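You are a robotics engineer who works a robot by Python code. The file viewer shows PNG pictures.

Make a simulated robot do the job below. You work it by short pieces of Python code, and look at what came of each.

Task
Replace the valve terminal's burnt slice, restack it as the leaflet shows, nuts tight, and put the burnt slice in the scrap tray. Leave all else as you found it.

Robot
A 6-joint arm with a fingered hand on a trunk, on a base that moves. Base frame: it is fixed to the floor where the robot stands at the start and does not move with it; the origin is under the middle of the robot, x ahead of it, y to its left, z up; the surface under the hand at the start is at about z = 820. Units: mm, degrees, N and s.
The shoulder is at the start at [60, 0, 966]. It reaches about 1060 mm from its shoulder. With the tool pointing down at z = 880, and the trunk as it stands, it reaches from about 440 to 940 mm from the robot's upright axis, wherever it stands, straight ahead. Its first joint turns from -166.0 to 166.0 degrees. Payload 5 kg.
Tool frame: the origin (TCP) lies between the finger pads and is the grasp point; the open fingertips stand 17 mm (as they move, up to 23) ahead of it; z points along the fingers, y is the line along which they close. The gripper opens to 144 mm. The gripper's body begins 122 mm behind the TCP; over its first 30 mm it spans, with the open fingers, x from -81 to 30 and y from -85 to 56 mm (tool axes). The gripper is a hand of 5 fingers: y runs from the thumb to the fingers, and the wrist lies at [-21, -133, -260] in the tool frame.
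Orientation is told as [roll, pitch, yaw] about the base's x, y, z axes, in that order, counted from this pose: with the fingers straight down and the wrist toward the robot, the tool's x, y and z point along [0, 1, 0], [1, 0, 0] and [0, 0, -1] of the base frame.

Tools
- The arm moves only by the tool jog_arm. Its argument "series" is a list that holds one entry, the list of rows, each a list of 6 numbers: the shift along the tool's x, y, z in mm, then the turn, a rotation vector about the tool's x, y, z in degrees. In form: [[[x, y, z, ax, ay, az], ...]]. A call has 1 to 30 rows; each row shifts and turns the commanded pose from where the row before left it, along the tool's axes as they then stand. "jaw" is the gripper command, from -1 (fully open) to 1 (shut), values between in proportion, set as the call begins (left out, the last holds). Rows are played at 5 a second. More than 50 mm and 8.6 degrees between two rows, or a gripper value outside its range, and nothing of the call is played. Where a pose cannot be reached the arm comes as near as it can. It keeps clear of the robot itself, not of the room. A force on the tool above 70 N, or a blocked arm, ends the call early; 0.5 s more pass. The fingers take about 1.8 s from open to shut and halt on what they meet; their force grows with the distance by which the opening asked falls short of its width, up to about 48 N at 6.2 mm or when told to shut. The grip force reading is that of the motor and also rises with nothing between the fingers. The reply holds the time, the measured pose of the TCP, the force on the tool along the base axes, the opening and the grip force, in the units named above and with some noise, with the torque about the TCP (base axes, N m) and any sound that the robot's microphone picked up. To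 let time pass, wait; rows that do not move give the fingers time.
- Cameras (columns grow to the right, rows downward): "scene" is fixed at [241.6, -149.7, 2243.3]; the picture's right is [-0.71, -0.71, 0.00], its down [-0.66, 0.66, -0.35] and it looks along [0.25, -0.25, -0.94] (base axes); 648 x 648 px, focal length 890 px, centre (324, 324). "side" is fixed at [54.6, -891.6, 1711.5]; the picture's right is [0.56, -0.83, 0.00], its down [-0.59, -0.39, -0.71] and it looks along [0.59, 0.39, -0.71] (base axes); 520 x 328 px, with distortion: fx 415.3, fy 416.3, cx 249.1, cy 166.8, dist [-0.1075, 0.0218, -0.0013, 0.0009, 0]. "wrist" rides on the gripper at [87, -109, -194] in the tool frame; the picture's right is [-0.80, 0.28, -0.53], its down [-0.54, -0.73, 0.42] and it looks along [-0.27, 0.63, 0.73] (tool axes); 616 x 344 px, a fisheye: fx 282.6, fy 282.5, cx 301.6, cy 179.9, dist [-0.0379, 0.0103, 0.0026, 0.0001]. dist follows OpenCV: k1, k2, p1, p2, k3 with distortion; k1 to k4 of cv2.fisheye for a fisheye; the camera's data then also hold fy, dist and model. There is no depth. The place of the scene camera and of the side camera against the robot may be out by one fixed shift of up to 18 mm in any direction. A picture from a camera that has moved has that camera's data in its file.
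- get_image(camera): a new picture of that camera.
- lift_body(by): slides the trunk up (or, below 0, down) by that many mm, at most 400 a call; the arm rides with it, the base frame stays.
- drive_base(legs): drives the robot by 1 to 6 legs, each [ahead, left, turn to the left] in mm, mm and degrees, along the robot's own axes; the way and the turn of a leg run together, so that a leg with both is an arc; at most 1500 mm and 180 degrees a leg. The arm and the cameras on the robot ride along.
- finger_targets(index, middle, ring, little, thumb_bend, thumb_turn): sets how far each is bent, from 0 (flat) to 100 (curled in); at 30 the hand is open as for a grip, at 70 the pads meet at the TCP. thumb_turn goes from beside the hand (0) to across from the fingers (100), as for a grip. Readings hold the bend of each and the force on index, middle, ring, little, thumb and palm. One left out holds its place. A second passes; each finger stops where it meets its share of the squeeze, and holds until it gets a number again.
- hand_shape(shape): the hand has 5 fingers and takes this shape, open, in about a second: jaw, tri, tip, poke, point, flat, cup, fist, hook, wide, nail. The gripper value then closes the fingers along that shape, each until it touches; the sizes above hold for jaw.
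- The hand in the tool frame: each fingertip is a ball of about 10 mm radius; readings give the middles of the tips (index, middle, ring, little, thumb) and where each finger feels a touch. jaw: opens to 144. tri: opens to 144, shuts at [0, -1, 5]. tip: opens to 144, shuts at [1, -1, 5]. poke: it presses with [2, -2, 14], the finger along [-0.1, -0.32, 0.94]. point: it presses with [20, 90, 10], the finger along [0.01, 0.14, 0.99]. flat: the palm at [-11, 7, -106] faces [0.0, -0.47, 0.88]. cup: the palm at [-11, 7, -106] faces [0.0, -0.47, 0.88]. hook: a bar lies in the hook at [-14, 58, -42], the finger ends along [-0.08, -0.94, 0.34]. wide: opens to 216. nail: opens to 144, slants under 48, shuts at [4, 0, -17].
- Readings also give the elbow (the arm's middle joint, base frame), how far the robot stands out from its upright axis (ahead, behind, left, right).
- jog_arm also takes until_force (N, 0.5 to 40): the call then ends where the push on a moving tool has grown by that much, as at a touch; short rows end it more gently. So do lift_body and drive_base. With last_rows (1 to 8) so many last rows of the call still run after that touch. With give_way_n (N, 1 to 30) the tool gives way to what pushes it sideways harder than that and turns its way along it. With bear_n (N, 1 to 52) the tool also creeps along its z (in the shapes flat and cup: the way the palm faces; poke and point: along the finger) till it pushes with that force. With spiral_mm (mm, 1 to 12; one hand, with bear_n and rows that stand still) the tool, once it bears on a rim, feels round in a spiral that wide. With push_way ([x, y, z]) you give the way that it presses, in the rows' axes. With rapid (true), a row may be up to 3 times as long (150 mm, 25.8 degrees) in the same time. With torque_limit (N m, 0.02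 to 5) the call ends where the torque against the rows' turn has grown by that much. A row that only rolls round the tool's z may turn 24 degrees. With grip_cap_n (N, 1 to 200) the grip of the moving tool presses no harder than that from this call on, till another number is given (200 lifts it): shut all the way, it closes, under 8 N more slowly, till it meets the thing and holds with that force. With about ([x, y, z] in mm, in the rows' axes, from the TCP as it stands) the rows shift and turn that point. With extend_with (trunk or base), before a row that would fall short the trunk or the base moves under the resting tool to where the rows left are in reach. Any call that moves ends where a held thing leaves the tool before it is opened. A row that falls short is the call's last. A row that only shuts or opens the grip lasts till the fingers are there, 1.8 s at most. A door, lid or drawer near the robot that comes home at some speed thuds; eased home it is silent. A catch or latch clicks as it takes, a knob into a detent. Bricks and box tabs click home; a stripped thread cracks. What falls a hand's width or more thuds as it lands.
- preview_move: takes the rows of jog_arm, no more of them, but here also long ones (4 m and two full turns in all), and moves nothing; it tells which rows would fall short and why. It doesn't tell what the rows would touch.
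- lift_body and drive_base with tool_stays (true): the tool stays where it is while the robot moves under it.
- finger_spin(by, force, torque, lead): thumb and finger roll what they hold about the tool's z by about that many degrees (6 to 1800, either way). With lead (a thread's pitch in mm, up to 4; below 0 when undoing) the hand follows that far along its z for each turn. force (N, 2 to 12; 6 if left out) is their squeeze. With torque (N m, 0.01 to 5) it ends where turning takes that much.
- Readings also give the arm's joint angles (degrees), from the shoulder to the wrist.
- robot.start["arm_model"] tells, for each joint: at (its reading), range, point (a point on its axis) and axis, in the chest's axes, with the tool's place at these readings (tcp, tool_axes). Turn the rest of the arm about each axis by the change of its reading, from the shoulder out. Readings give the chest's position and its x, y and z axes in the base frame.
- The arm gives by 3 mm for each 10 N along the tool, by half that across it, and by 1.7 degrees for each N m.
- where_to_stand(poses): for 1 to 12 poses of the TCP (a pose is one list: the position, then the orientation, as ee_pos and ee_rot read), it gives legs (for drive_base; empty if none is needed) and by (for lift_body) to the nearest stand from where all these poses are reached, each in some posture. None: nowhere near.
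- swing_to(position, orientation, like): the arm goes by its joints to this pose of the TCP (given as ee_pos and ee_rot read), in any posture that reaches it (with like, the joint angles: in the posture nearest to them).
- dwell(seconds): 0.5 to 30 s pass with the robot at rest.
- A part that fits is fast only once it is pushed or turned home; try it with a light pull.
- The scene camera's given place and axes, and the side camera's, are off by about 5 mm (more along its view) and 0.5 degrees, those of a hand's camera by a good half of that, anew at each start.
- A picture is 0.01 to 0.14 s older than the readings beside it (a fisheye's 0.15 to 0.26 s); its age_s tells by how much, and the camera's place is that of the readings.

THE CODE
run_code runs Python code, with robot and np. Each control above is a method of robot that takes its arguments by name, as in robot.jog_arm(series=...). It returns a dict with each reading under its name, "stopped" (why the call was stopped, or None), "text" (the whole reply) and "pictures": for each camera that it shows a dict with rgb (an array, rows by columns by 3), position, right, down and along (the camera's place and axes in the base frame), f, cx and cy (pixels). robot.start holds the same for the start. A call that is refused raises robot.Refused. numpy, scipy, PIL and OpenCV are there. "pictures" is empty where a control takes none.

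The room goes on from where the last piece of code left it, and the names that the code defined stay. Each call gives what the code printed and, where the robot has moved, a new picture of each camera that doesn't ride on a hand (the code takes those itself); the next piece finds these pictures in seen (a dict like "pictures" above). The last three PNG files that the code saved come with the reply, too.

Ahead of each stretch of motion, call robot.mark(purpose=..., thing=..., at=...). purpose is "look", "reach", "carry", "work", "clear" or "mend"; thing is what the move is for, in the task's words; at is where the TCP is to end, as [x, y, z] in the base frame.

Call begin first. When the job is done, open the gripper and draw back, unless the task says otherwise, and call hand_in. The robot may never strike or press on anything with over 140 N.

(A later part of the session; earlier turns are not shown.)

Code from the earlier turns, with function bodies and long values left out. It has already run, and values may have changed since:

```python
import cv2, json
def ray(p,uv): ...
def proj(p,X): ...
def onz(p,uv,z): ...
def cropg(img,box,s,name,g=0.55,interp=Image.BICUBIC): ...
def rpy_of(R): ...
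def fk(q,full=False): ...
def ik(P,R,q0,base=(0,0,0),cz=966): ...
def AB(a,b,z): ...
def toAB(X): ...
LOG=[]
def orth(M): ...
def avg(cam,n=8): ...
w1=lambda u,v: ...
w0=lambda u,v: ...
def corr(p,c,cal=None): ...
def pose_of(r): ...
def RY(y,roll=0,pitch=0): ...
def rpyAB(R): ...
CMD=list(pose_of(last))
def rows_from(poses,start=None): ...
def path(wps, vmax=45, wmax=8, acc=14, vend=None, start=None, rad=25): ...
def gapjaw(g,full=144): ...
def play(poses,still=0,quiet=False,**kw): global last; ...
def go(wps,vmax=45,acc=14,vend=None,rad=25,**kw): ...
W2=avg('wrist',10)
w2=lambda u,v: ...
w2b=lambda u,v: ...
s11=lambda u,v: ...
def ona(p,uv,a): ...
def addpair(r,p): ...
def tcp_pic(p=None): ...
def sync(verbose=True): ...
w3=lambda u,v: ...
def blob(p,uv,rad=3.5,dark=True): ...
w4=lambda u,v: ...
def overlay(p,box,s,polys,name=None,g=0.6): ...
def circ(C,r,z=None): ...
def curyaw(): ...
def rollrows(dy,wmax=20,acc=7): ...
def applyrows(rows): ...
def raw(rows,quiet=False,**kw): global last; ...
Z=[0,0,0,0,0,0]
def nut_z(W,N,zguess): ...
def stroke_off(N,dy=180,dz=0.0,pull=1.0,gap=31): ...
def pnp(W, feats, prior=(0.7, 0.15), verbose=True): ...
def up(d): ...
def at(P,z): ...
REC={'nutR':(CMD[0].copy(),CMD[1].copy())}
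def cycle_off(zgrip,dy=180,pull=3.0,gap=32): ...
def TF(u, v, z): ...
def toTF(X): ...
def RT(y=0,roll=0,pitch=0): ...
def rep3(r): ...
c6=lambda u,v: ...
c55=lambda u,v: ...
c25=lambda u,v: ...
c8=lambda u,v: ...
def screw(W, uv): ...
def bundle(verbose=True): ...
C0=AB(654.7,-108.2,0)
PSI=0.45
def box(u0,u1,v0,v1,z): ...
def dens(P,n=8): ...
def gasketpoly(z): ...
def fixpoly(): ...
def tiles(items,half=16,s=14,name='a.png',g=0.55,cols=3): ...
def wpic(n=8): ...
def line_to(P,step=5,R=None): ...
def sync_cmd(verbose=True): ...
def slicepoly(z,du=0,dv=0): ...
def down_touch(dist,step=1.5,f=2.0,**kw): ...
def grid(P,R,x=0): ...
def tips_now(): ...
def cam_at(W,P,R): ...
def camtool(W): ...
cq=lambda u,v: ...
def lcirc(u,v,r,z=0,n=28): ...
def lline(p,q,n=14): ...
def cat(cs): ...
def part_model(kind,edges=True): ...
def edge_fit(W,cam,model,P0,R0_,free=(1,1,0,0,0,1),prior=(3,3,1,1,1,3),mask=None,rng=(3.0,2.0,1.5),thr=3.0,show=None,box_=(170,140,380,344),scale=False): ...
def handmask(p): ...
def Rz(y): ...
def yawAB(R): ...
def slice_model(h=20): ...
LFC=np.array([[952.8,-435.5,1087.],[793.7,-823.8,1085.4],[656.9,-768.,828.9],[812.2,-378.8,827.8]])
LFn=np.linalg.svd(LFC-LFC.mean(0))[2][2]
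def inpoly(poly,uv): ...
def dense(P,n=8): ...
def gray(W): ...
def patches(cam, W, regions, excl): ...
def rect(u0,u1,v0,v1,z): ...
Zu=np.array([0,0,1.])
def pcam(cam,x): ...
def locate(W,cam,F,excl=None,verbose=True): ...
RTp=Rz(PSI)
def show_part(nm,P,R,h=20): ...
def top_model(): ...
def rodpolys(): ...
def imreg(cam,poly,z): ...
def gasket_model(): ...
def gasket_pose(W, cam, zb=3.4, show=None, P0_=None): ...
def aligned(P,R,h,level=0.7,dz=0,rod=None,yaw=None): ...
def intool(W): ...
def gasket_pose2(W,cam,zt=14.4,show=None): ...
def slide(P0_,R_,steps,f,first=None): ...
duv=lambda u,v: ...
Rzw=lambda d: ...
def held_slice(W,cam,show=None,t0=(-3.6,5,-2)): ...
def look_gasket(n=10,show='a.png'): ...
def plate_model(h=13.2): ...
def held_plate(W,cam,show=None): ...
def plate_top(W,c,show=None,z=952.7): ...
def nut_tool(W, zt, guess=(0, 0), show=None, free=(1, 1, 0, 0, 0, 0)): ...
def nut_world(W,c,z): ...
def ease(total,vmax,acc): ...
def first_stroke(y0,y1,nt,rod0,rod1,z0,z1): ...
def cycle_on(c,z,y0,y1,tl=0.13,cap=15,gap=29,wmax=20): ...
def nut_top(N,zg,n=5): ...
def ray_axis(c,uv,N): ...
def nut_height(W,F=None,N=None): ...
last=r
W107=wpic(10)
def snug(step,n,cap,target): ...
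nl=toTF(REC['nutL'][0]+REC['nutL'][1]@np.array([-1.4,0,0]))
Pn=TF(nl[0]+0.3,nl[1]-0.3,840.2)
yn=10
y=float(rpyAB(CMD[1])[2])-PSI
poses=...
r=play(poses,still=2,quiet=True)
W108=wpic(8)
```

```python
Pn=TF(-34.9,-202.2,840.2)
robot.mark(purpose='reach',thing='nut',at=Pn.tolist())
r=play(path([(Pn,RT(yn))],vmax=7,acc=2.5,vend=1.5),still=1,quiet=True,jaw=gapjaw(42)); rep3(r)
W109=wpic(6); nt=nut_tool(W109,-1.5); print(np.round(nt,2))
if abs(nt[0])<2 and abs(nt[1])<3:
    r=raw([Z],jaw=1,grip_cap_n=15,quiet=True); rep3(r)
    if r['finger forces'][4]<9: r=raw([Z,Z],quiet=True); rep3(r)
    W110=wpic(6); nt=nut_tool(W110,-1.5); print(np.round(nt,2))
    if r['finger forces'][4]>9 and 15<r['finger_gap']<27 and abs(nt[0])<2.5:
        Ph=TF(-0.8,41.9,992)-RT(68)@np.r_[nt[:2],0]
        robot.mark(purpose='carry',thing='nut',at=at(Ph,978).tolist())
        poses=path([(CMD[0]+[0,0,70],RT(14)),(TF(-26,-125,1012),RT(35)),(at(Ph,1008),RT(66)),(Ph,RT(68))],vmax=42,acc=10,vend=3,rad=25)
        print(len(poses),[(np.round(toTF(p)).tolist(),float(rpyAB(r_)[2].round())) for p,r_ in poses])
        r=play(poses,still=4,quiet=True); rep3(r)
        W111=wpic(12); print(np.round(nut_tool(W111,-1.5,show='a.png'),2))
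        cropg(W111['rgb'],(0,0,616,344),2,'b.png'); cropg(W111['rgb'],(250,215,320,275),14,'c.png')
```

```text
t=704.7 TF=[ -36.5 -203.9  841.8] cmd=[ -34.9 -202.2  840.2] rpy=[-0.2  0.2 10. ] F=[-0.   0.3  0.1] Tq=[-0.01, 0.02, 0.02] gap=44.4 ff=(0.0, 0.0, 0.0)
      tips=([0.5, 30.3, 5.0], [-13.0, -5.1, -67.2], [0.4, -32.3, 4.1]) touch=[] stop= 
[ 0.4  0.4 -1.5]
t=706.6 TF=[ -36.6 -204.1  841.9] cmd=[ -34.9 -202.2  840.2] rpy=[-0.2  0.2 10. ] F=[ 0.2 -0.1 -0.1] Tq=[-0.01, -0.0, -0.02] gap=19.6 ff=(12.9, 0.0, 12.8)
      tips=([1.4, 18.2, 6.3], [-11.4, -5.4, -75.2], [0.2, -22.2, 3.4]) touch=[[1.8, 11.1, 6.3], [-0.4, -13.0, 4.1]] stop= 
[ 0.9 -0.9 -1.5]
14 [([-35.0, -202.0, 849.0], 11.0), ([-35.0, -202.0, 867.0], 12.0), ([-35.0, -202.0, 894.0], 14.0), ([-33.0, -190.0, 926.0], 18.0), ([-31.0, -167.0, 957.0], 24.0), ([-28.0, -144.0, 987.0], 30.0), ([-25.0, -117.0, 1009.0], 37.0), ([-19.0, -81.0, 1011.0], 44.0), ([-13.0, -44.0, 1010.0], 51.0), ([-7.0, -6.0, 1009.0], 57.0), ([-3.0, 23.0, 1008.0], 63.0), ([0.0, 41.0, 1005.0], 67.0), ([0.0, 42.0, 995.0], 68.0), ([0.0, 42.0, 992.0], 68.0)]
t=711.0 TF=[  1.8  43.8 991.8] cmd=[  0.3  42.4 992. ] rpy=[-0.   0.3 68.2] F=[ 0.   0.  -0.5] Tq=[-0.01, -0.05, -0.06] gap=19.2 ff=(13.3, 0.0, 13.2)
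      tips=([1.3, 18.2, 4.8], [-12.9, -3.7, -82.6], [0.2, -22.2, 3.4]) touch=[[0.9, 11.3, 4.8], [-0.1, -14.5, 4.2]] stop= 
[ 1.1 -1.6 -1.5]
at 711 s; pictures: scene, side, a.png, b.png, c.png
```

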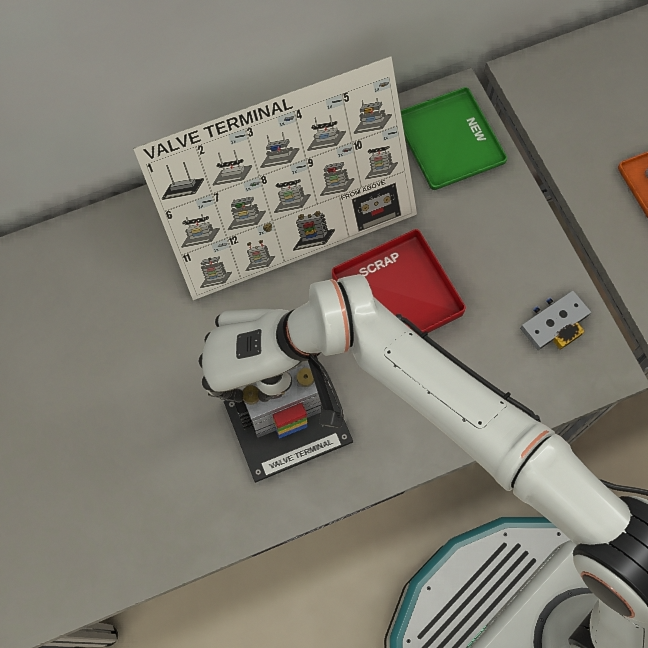

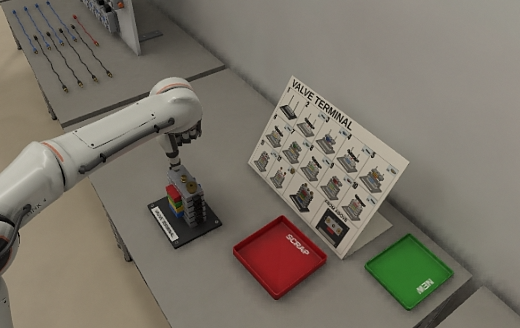

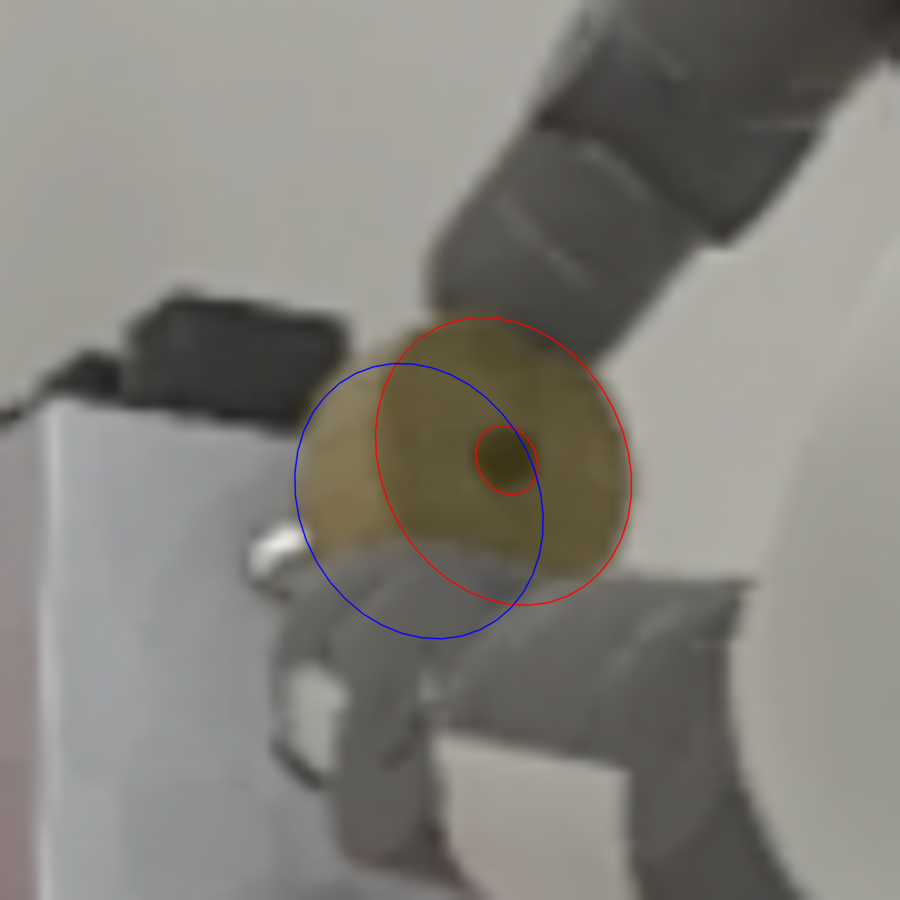

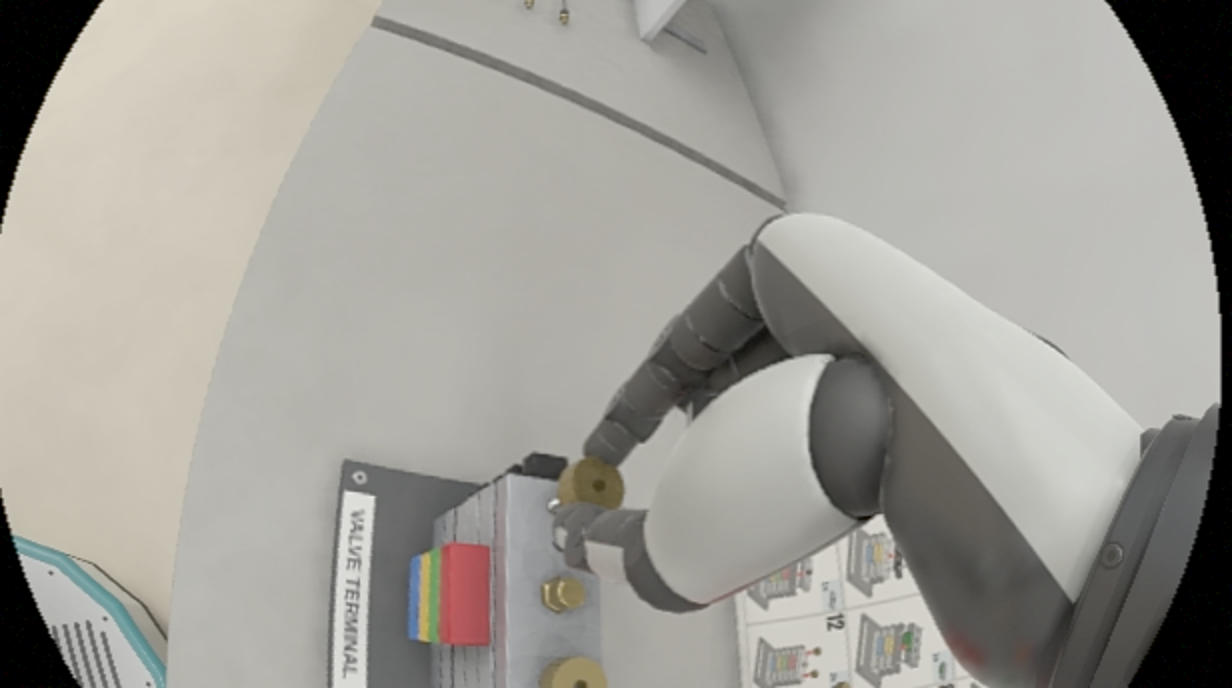

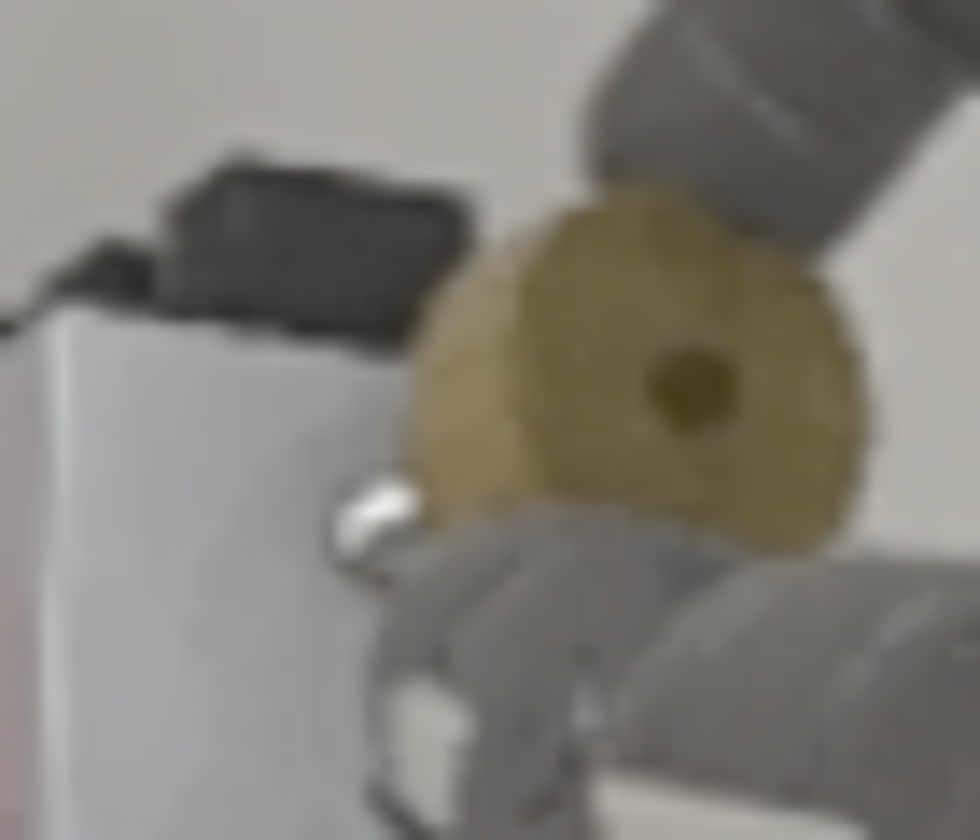

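```python
ct=camtool(W111); nt=nut_tool(W111,-1.2)
uvh=np.array([250+377/14-.5,215+533/14-.5]); d=ray(ct,uvh); H=ct['position']+d*(39.2-ct['position'][2])/d[2]
m=cat([lline((-24,-50,0),(-24,55,0),30),lline((-24,55,0),(4,55,0),12),lline((24,-25,0),(24,0,0),8)])
Rp_=CMD[1].T@RTp
Pp,Rp,info=edge_fit(W111,ct,m,np.array([1.1,-1.6,39.2])-Rp_@[0,42,0],Rp_,free=(1,1,0,0,0,1),thr=1.5,show='a.png'); H2=Pp+Rp@[0,42,0]
print('nut',np.round(nt,2),'hole',np.round(H,2),'from edges',np.round(H2,2),info)
for h in (H,H2): print(np.round(toTF(C0+CMD[1]@np.r_[(h-nt)[:2],0])[:2],2))
```

```text
nut [ 1.  -1.5 -1.2] hole [ 1.3 -1.2 39.2] from edges [ 1.2 -1.6 39.2] {'n': 49, 'mad': 0.14, 'bias': [0.11, -0.01, -0.13], 'd': [-0.16, 0.02, -0.03]}
[-0.2  0.3]
[-0.3 -0.1]
at 711 s; pictures: a.png
```

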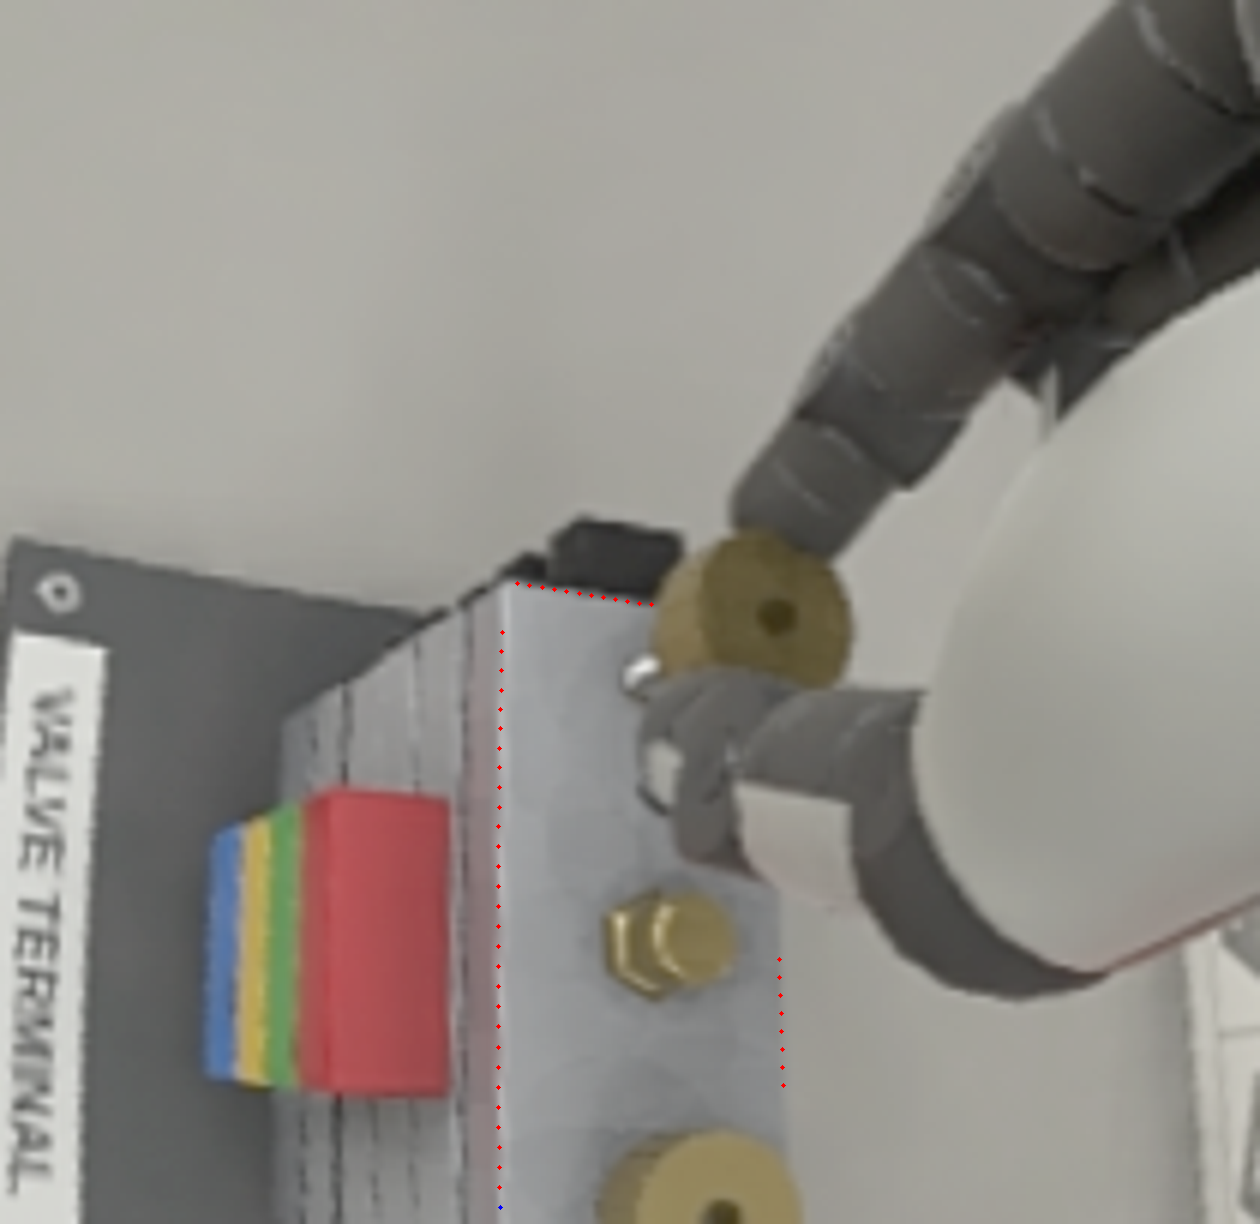

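```python
r=slide(CMD[0]+duv(0.3,0.5),CMD[1],[0.8,1,1,1.2,1.2,1.3,1.5,1.5,1.5,1.5,1.2,1.2,1.2,1.2],3)
W112=wpic(8); print(np.round(nut_tool(W112,-1.2,show='a.png'),2))
```

```text
cmd offset [0.5, 0.38, 0.88] sd [0.49, 0.49, 0.46]
t=713.0 TF=[  2.2  41.9 985.5] cmd=[  1.2  43.3 986.4] rpy=[-0.   0.3 68.2] F=[-0.7  0.  -0.6] Tq=[-0.01, -0.02, 0.01] gap=19.0 ff=(12.9, 0.0, 13.9)
      tips=([1.5, 18.0, 5.9], [-12.9, -3.7, -82.6], [0.8, -21.5, 4.4]) touch=[[1.1, 11.2, 6.2], [0.3, -13.4, 3.5]] stop=stopped in row 7: the force on the tool changed by as much as was aske 
[ 1.2 -0.2 -1.2]
at 713 s; pictures: scene, side, a.png
```

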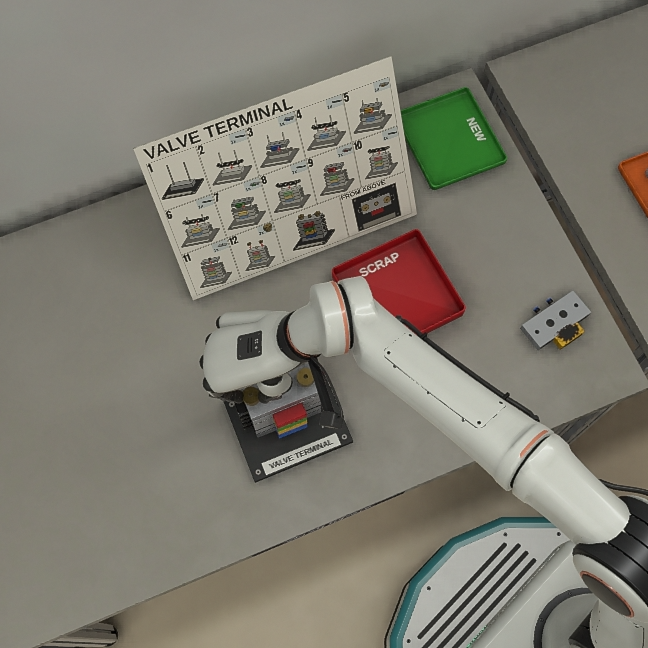

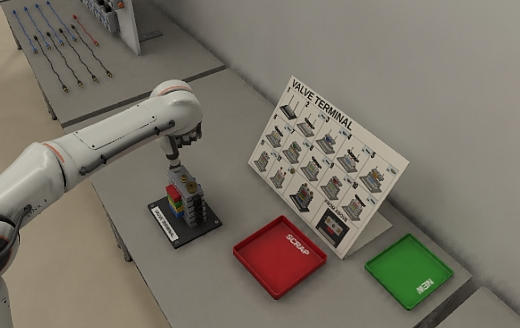

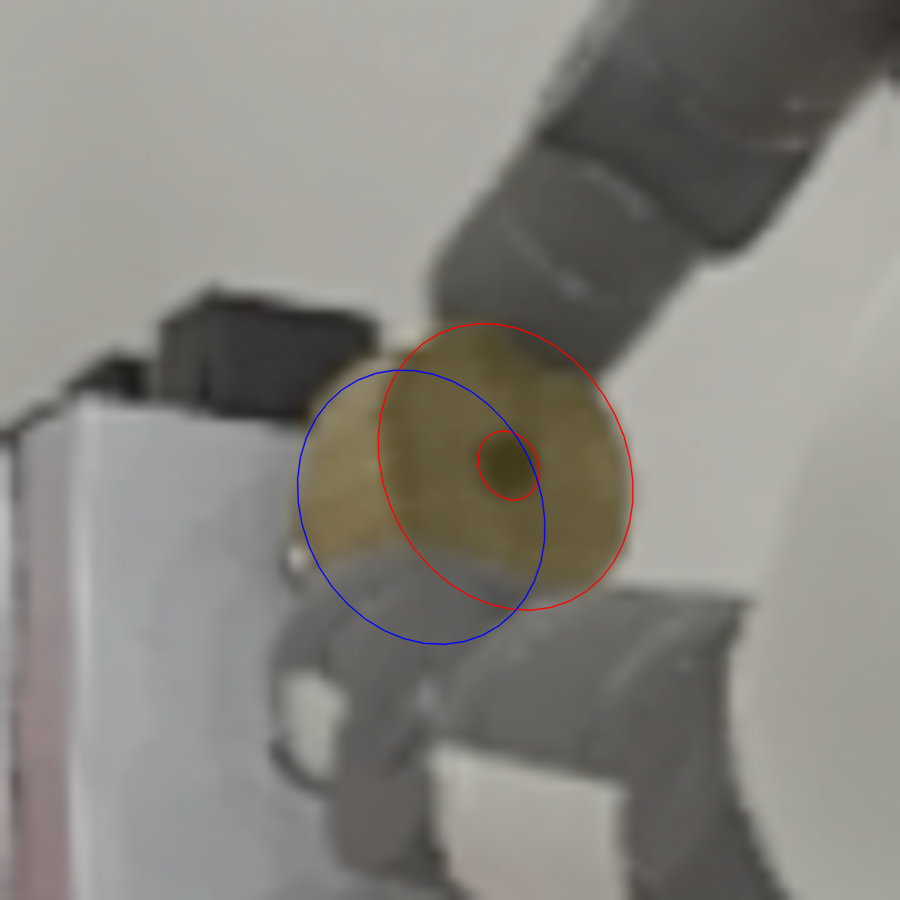

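```python
ct=camtool(W112); nt=nut_tool(W112,-1.2); dz=986.0-952.7
Pp,Rp,info=edge_fit(W112,ct,m,np.array([1.1,-1.0,dz])-Rp_@[0,42,0],Rp_,free=(1,1,0,0,0,1),thr=1.5); H2=Pp+Rp@[0,42,0]
e=toTF(C0+CMD[1]@np.r_[(H2-nt)[:2],0])[:2]; print(np.round(nt,2),np.round(H2,2),np.round(e,2))
r=slide(CMD[0]+duv(*(np.clip(e,-1,1)*0.6)),CMD[1],[0.8,1.2,1.5,1.5,1.5,1.2,1.2,1.2,1.2],3.5)
W113=wpic(8); nt=nut_tool(W113,-1.2,show='a.png'); print(np.round(nt,2))
```

```text
[ 1.2 -0.2 -1.2] [ 1.1 -0.9 33.3] [-0.1 -0.8]
cmd offset [0.06, -0.27, -0.23] sd [0.5, 0.54, 0.37]
t=715.4 TF=[  2.4  43.  978.5] cmd=[  1.1  42.6 978.3] rpy=[-0.   0.2 68.2] F=[-1.9  0.2  2.1] Tq=[0.06, -0.01, 0.01] gap=19.1 ff=(13.5, 0.1, 14.3)
      tips=([1.5, 18.0, 5.9], [-12.9, -3.7, -82.6], [2.3, -22.1, 4.2]) touch=[[1.0, 11.7, 5.7], [0.4, -12.3, 3.5]] stop=stopped in row 9: the force on the tool changed by as much as was aske 
[ 1.7 -0.9 -1.2]
at 715 s; pictures: scene, side, a.png
```

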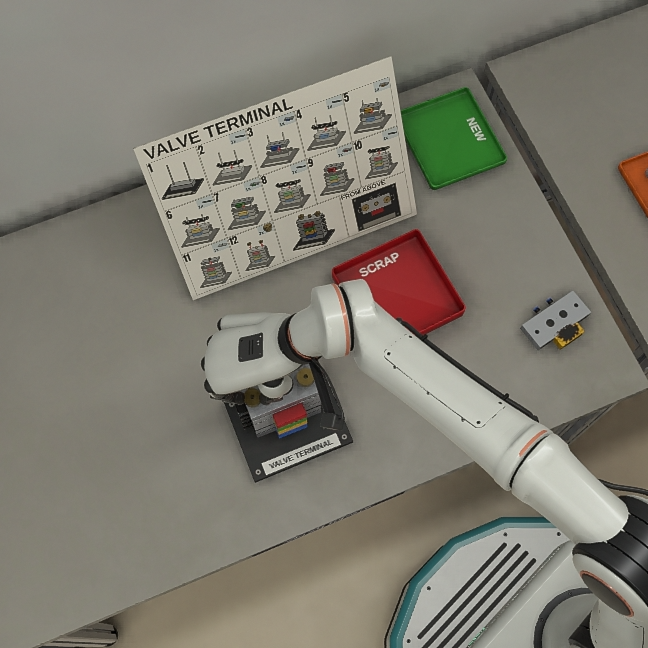

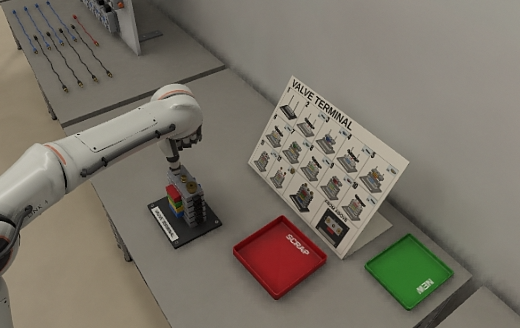

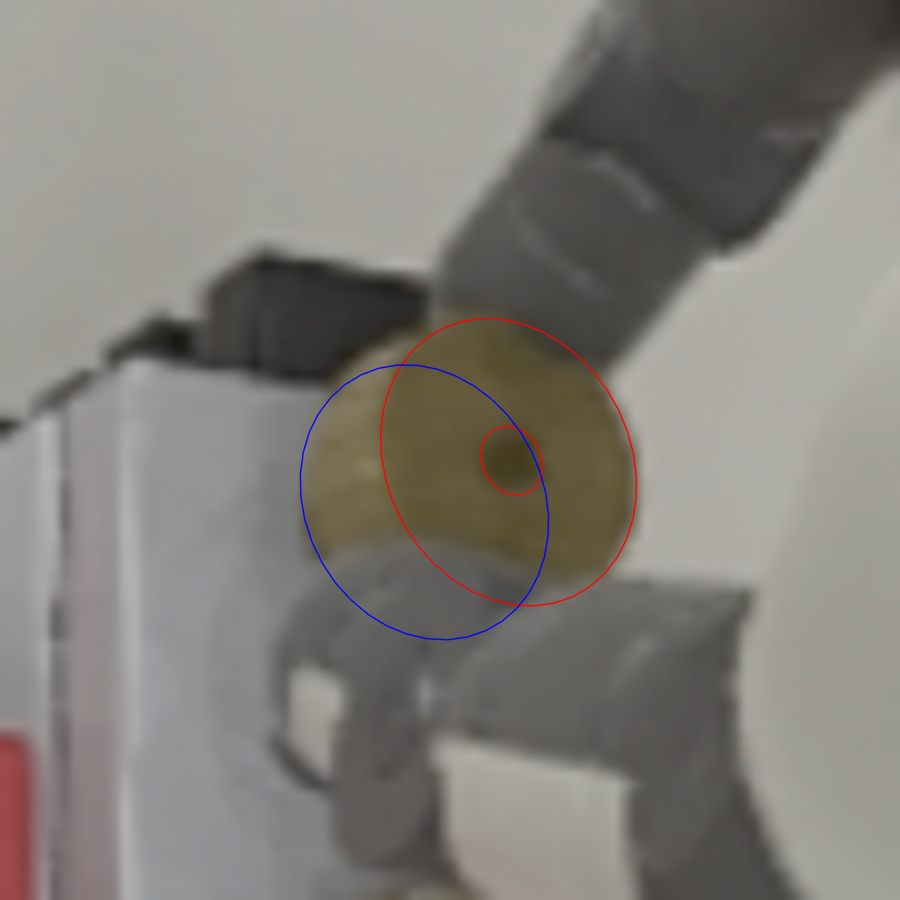

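```python
robot.mark(purpose='work',thing='nut',at=TF(0,42,975).tolist())
poses=first_stroke(68,-82,(1.2,-0.9),(-0.8,42.3),(0.5,42.0),977.3,976.6); print(len(poses),toTF(poses[0][0]),toTF(poses[-1][0]))
r=raw(rows_from(poses)+[Z,Z],torque_limit=0.18,quiet=True); rep3(r)
W114=wpic(10); print(np.round(nut_tool(W114,-1.2),2)); cropg(W114['rgb'],(0,0,616,344),2,'a.png')
if not r['stopped']:
    r=raw([[0,0,-2,0,0,0],[0,0,-1.7,0,0,0],Z,Z,Z],quiet=True); rep3(r)
```

```text
20 [  0.7  42.6 977.3] [ -0.6  40.9 976.6]
t=719.8 TF=[ -0.3  39.8 978. ] cmd=[ -0.6  40.9 976.6] rpy=[  0.1  -0.4 -82.3] F=[-0.2 -2.7  1.7] Tq=[-0.06, 0.01, 0.01] gap=19.0 ff=(15.5, 0.0, 12.5)
      tips=([1.5, 18.0, 5.9], [-12.9, -3.7, -82.6], [0.5, -21.1, 3.7]) touch=[[0.8, 11.8, 5.5], [0.5, -12.4, 4.8]] stop= 
[ 0.9 -0.8 -1.2]
t=720.9 TF=[ -0.2  40.6 979. ] cmd=[ -0.6  40.9 980.3] rpy=[ -0.2  -0.4 -82.1] F=[ 1.9 -3.1 -5.9] Tq=[-0.08, -0.04, 0.05] gap=19.1 ff=(14.6, 0.1, 11.5)
      tips=([1.5, 18.0, 5.9], [-12.9, -3.7, -82.6], [0.5, -21.1, 3.7]) touch=[[0.8, 10.7, 5.9], [2.0, -12.7, 3.9]] stop=
at 721 s; pictures: scene, side, a.png
```

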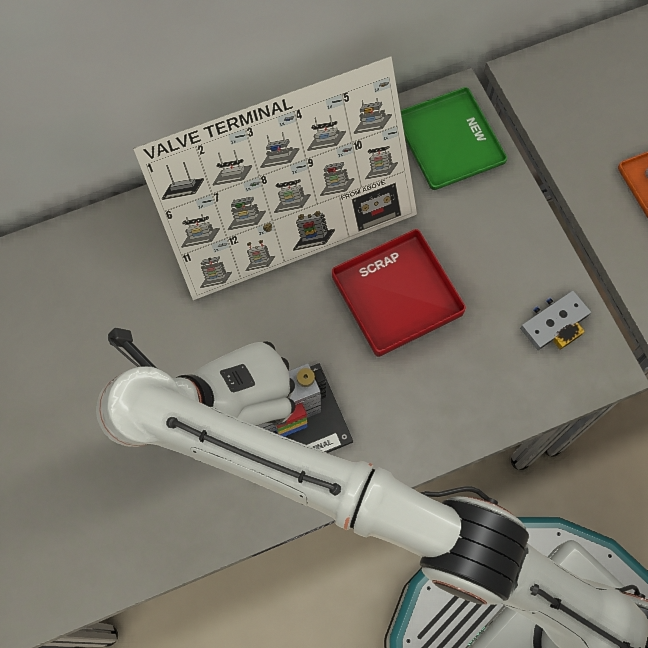

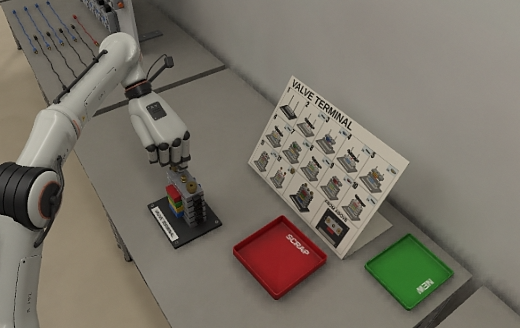

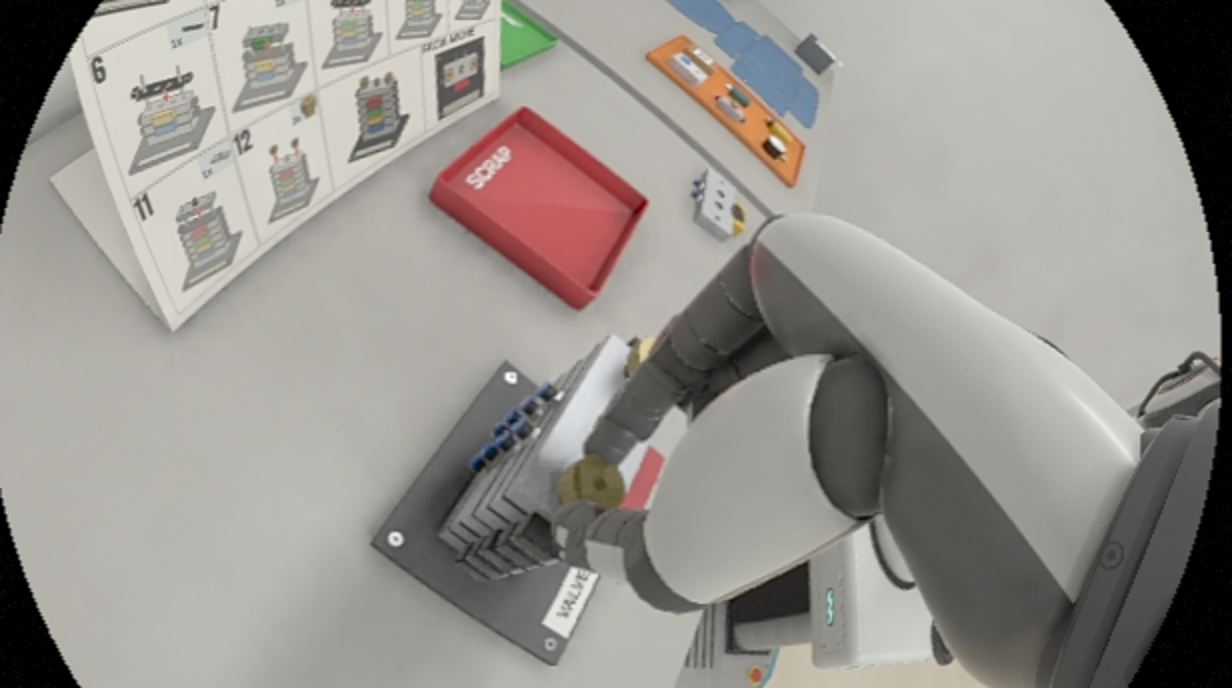

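```python
Cm82=cam_at(W114,*W114['cmd'])
ex=np.zeros((344,616),np.uint8)
cv2.fillPoly(ex,[np.array([(225,215),(300,160),(340,135),(385,100),(430,100),(616,200),(616,344),(305,344),(300,298),(228,292)])],255)
REG=[(list(LFC),LFC.mean(0),LFn),(rect(36,55,-86,86,832.5),TF(0,0,832.5),Zu),(rect(-88,-55,40,86,832.5),TF(0,0,832.5),Zu),imreg(Cm82,[(212,95),(262,50),(326,100),(290,156)],835),imreg(Cm82,[(320,25),(345,8),(420,20),(404,92),(370,122),(344,100)],830)]
Fm82=patches(Cm82,W114,REG,ex); print(len(Fm82))
NLm=onz(Cm82,proj(camtool(W114),nut_tool(W114,-1))[0],979.05)
cL=(0.1,41.6); zs=[977.8-0.38*i for i in range(12)]
for i in range(7):
    r=cycle_on(cL,max(zs[i],974.8),68,-82,gap=28); w=wpic(5); print('   nut top',nut_height(w,Fm82,NLm))
    if r['stopped'] or abs(r['wrist_torque'][2])>0.11: break
```

```text
103
 back 725.5 [  0.9  40.7 978.9] 30.5 0.1 0.0 [ 1.  -0.5  0.3] None
turn 728.7 [  0.2  42.5 978.6] yaw -82.2 23.9 [0.8, 19.7, 4.5] [-0.4, -19.8, 4.3] 12.6 12.1 [-1.3 -1.3  0.2] Tz 0.0 None []
locate n 103 med 0.11 dP [-0.35, 0.36] -0.78 dR [0.17, 0.02, 1.37] sd [0.08, 0.07, 0.1, 0.02, 0.02, 0.01]
   nut top (978.55, 0.02)
 back 732.1 [  0.6  41.3 977.7] 27.7 1.8 1.3 [-0.3  1.   1. ] None
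turn 735.2 [ -0.   40.7 977.8] yaw -82.0 24.7 [1.3, 18.5, 4.8] [0.1, -20.5, 3.0] 12.2 12.1 [-2.8 -1.2  0. ] Tz 0.05 None []
locate n 102 med 0.1 dP [-0.61, 0.33] -1.03 dR [0.06, -0.12, 0.8] sd [0.08, 0.07, 0.1, 0.02, 0.02, 0.01]
   nut top (977.94, 0.09)
 back 738.6 [  1.1  40.7 977.8] 26.5 1.8 2.0 [ 0.2 -0.8  0.1] None
turn 741.7 [ -0.8  42.  977.9] yaw -82.1 23.4 [1.2, 19.8, 5.5] [-1.2, -20.7, 4.0] 12.3 11.0 [ 0.2 -1.8  0.1] Tz 0.02 None []
locate n 99 med 0.1 dP [0.97, 0.31] -0.47 dR [0.26, -0.01, 2.87] sd [0.09, 0.07, 0.1, 0.02, 0.02, 0.01]
   nut top (977.87, 0.11)
 back 745.4 [  1.2  41.9 976.9] 28.0 2.0 2.9 [-0.6 -1.   0.3] None
turn 748.5 [  0.1  41.1 977.8] yaw -82.2 23.0 [1.0, 19.1, 5.2] [-1.2, -20.3, 2.8] 12.2 11.1 [-2.8 -1.7  1.7] Tz 0.03 None []
locate n 103 med 0.1 dP [-0.37, 0.57] -0.61 dR [0.11, -0.29, 0.8] sd [0.08, 0.07, 0.11, 0.02, 0.02, 0.01]
   nut top (977.23, 0.08)
 back 752.1 [  0.   41.  977.7] 27.4 0.6 1.6 [-0.5 -0.4  0.4] None
turn 755.3 [ -0.1  40.9 977.6] yaw -82.2 22.2 [1.0, 19.3, 4.8] [0.3, -20.6, 3.1] 12.9 11.0 [-0.2 -1.1  0.5] Tz 0.0 None []
locate n 101 med 0.09 dP [-0.02, -0.21] 0.04 dR [0.11, -0.15, 1.1] sd [0.08, 0.07, 0.1, 0.02, 0.02, 0.01]
   nut top (977.15, 0.14)
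 back 758.9 [  0.4  39.6 976. ] 27.3 0.9 1.2 [-0.1 -2.   0.9] None
turn 761.9 [  0.6  42.3 976.5] yaw -82.1 21.6 [1.4, 19.4, 4.2] [-0.8, -19.7, 2.3] 12.5 10.2 [ 0.2 -2.6 -0.6] Tz 0.03 None []
locate n 103 med 0.09 dP [-0.4, 0.77] -0.13 dR [-0.02, 0.2, 0.35] sd [0.08, 0.07, 0.1, 0.02, 0.02, 0.01]
   nut top (976.49, 0.08)
 back 765.5 [ -0.7  42.5 976.5] 25.7 0.1 0.1 [-0.5  0.6 -0.4] None
turn 768.9 [  0.3  41.2 975.7] yaw -82.0 19.5 [0.8, 18.8, 5.5] [-0.2, -20.4, 3.6] 14.9 13.0 [-2.7 -2.3 -0.2] Tz 0.02 None []
locate n 103 med 0.1 dP [-0.37, 0.52] -0.57 dR [-0.01, -0.27, 0.4] sd [0.08, 0.07, 0.1, 0.02, 0.02, 0.01]
   nut top (976.14, 0.02)
at 769 s; pictures: scene, side
```

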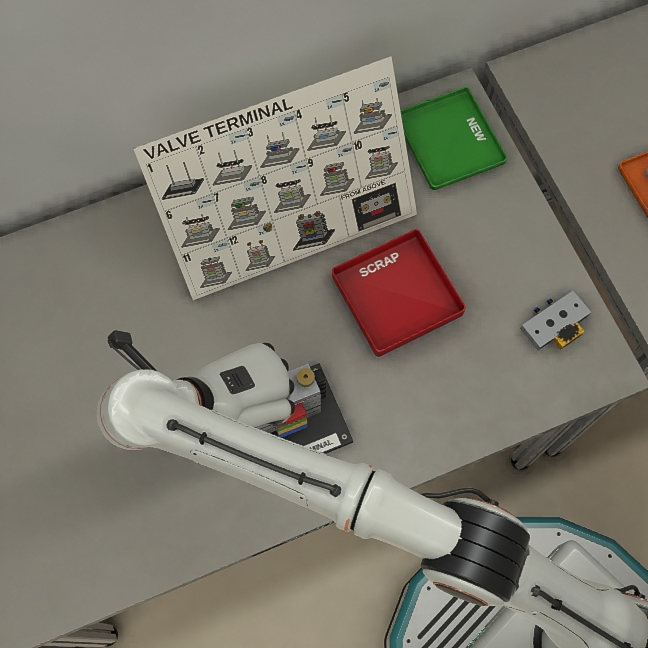

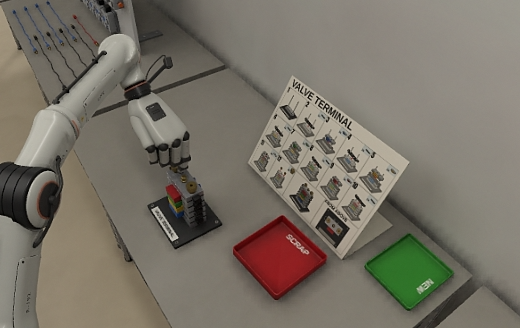

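```python
cL=(0.1,41.4)
for i in range(7,11):
    r=cycle_on(cL,max(zs[i],974.6),68,-82,gap=30,cap=22,wmax=14,tl=0.12); w=wpic(6); print('   nut top',nut_height(w,Fm82,NLm) if abs(rpyAB(CMD[1])[2]+82)<25 else '')
    if r['stopped'] or abs(r['wrist_torque'][2])>0.11: break
```

```text
back 772.9 [  0.2  40.7 975.5] 29.2 0.0 0.1 [1.1 0.  0.8] None
turn 776.7 [  0.   39.5 975.9] yaw -81.9 19.9 [2.1, 18.2, 6.1] [2.5, -19.7, 4.0] 19.0 17.1 [-3.1 -2.1 -0.4] Tz 0.03 None []
locate n 102 med 0.09 dP [-0.81, -0.03] -0.92 dR [0.32, 0.07, 1.29] sd [0.08, 0.07, 0.1, 0.02, 0.02, 0.01]
   nut top (975.76, -0.11)
 back 780.4 [  0.2  41.3 975.1] 31.3 0.0 0.0 [ 0.4 -0.1  1.3] None
turn 784.2 [ -2.   40.8 975.7] yaw -81.8 22.5 [1.0, 19.9, 5.4] [-0.3, -20.5, 2.8] 19.5 17.5 [-1.4 -1.7 -1. ] Tz -0.02 None []
locate n 102 med 0.09 dP [0.5, 0.35] -0.71 dR [0.09, 0.07, 2.78] sd [0.09, 0.08, 0.11, 0.02, 0.02, 0.01]
   nut top (975.5, 0.44)
 back 787.9 [  1.5  41.3 974.4] 29.8 0.0 0.0 [-0.8  0.5 -0.2] None
turn 791.6 [ -1.2  42.6 974.2] yaw -81.8 19.6 [0.9, 17.2, 5.3] [-3.0, -17.8, 4.1] 19.4 17.1 [-0.1 -2.2 -0.2] Tz 0.04 None []
locate n 102 med 0.09 dP [-0.91, 0.68] -1.84 dR [0.08, 0.03, 0.36] sd [0.08, 0.07, 0.1, 0.02, 0.02, 0.01]
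   nut top (975.34, 0.55)
 back 795.4 [  2.8  43.8 976.1] 31.8 0.0 0.1 [0.3 0.1 0.3] None
turn 799.6 [  0.2  41.9 976. ] yaw -73.7 19.3 [0.7, 17.6, 4.9] [-2.0, -21.6, 4.4] 22.8 23.9 [-2.1 -0.6  1.1] Tz 0.31 stopped in row 13: the torque grew by the amount asked; the commanded pose is now the measured one []
locate n 94 med 0.13 dP [-0.84, -0.37] 0.12 dR [-0.19, -0.75, 0.22] sd [0.1, 0.08, 0.12, 0.02, 0.03, 0.01]
   nut top (974.76, 0.21)
at 800 s; pictures: scene, side
```

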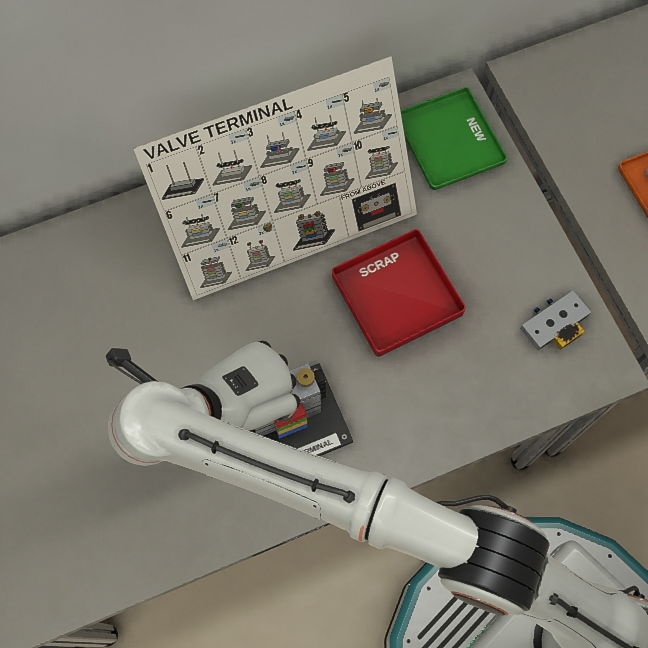

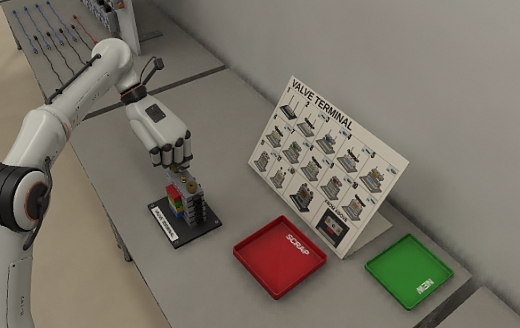

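```python
print(last["joints allow a turn about the tool's z of"])
CMD[:]=pose_of(last); sync_cmd(); print(toTF(CMD[0]),rpyAB(CMD[1]))
r=snug(4,2,32,0.38)
```

```text
[20.0, -220.0]
cmd offset [0.91, -1.29, 0.11] sd [0.34, 0.47, 0.38]
[  1.1  40.6 976.1] [  0.7  -0.7 -73.7]
800.5 yaw [  1.   -0.4 -77.6] Tz [0.26] ff 33.0 34.4 [4.3, 18.1, 5.5] [-3.4, -20.6, 3.7] [2.2, 11.9, 5.0] [-1.0, -12.0, 3.9] [-0.6  0.9  0.2] None {}
801.3 yaw [  0.9  -0.6 -81.3] Tz [0.28] ff 34.0 33.9 [4.3, 18.1, 5.5] [-2.4, -20.4, 4.6] [2.3, 11.5, 6.4] [-0.1, -11.8, 4.2] [-1.9 -1.4 -0.3] None {}
at 801 s; pictures: scene, side
```

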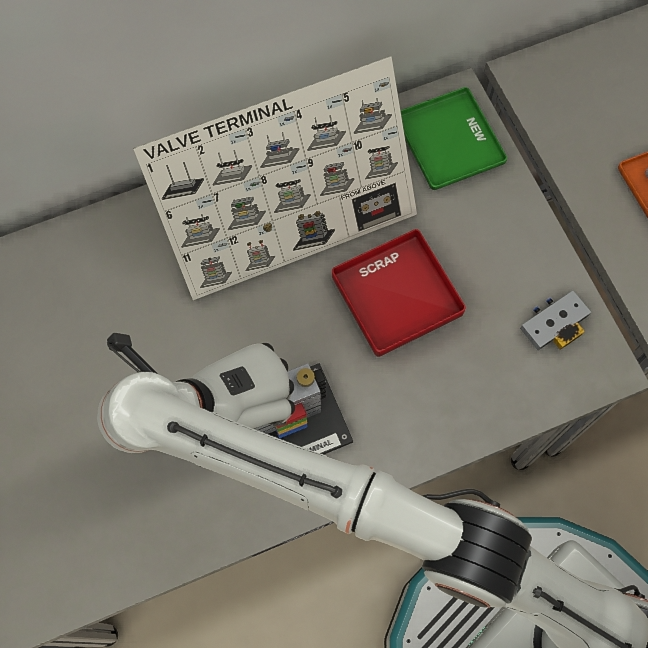

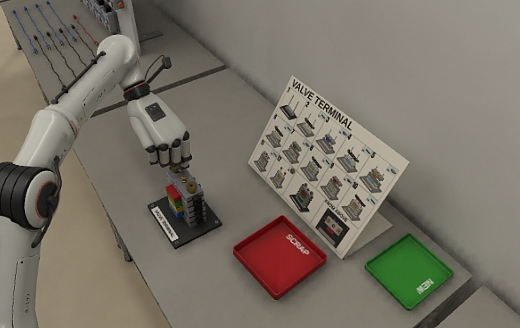

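```python
robot.mark(purpose='clear',thing='nut',at=at(CMD[0],1003).tolist())
r=raw([Z],jaw=gapjaw(30),grip_cap_n=22,quiet=True); rep3(r)
if r['finger forces'][0]>3 or r['finger forces'][4]>3: r=raw([Z,Z],quiet=True); rep3(r)
y=float(rpyAB(CMD[1])[2])-PSI
Ph=TF(-1.5,-41.5,1014)
robot.mark(purpose='reach',thing='nut',at=TF(-0.3,-42.4,974.5).tolist())
poses=path([(at(CMD[0],1005),RT(y)),(Ph,RT(0))],vmax=40,acc=7,vend=8,rad=10)
r=play(poses,still=3,quiet=True); rep3(r)
W115=wpic(16)
cropg(W115['rgb'],(170,150,350,330),6.5,'a.png'); cropg(W2['rgb'],(170,150,350,330),6.5,'b.png')
```

```text
t=802.6 TF=[  1.6  41.6 976.9] cmd=[  1.1  40.6 976.1] rpy=[  0.9  -0.7 -82.2] F=[-0.9 -0.3 -1.2] Tq=[0.05, -0.01, 0.02] gap=31.7 ff=(0.1, 0.1, 0.1)
      tips=([0.8, 25.9, 6.2], [-11.3, -5.8, -71.8], [-0.1, -27.0, 3.4]) touch=[] stop= 
t=806.6 TF=[  -3.5  -40.8 1012.9] cmd=[  -1.5  -41.5 1014. ] rpy=[ 0.   0.2 -0.2] F=[-0.  -0.1 -0.3] Tq=[0.01, -0.02, 0.01] gap=31.1 ff=(0.0, 0.0, 0.0)
      tips=([0.8, 25.9, 6.2], [-12.5, -4.4, -66.7], [-0.1, -27.0, 3.4]) touch=[] stop=
at 807 s; pictures: scene, side, a.png, b.png
```

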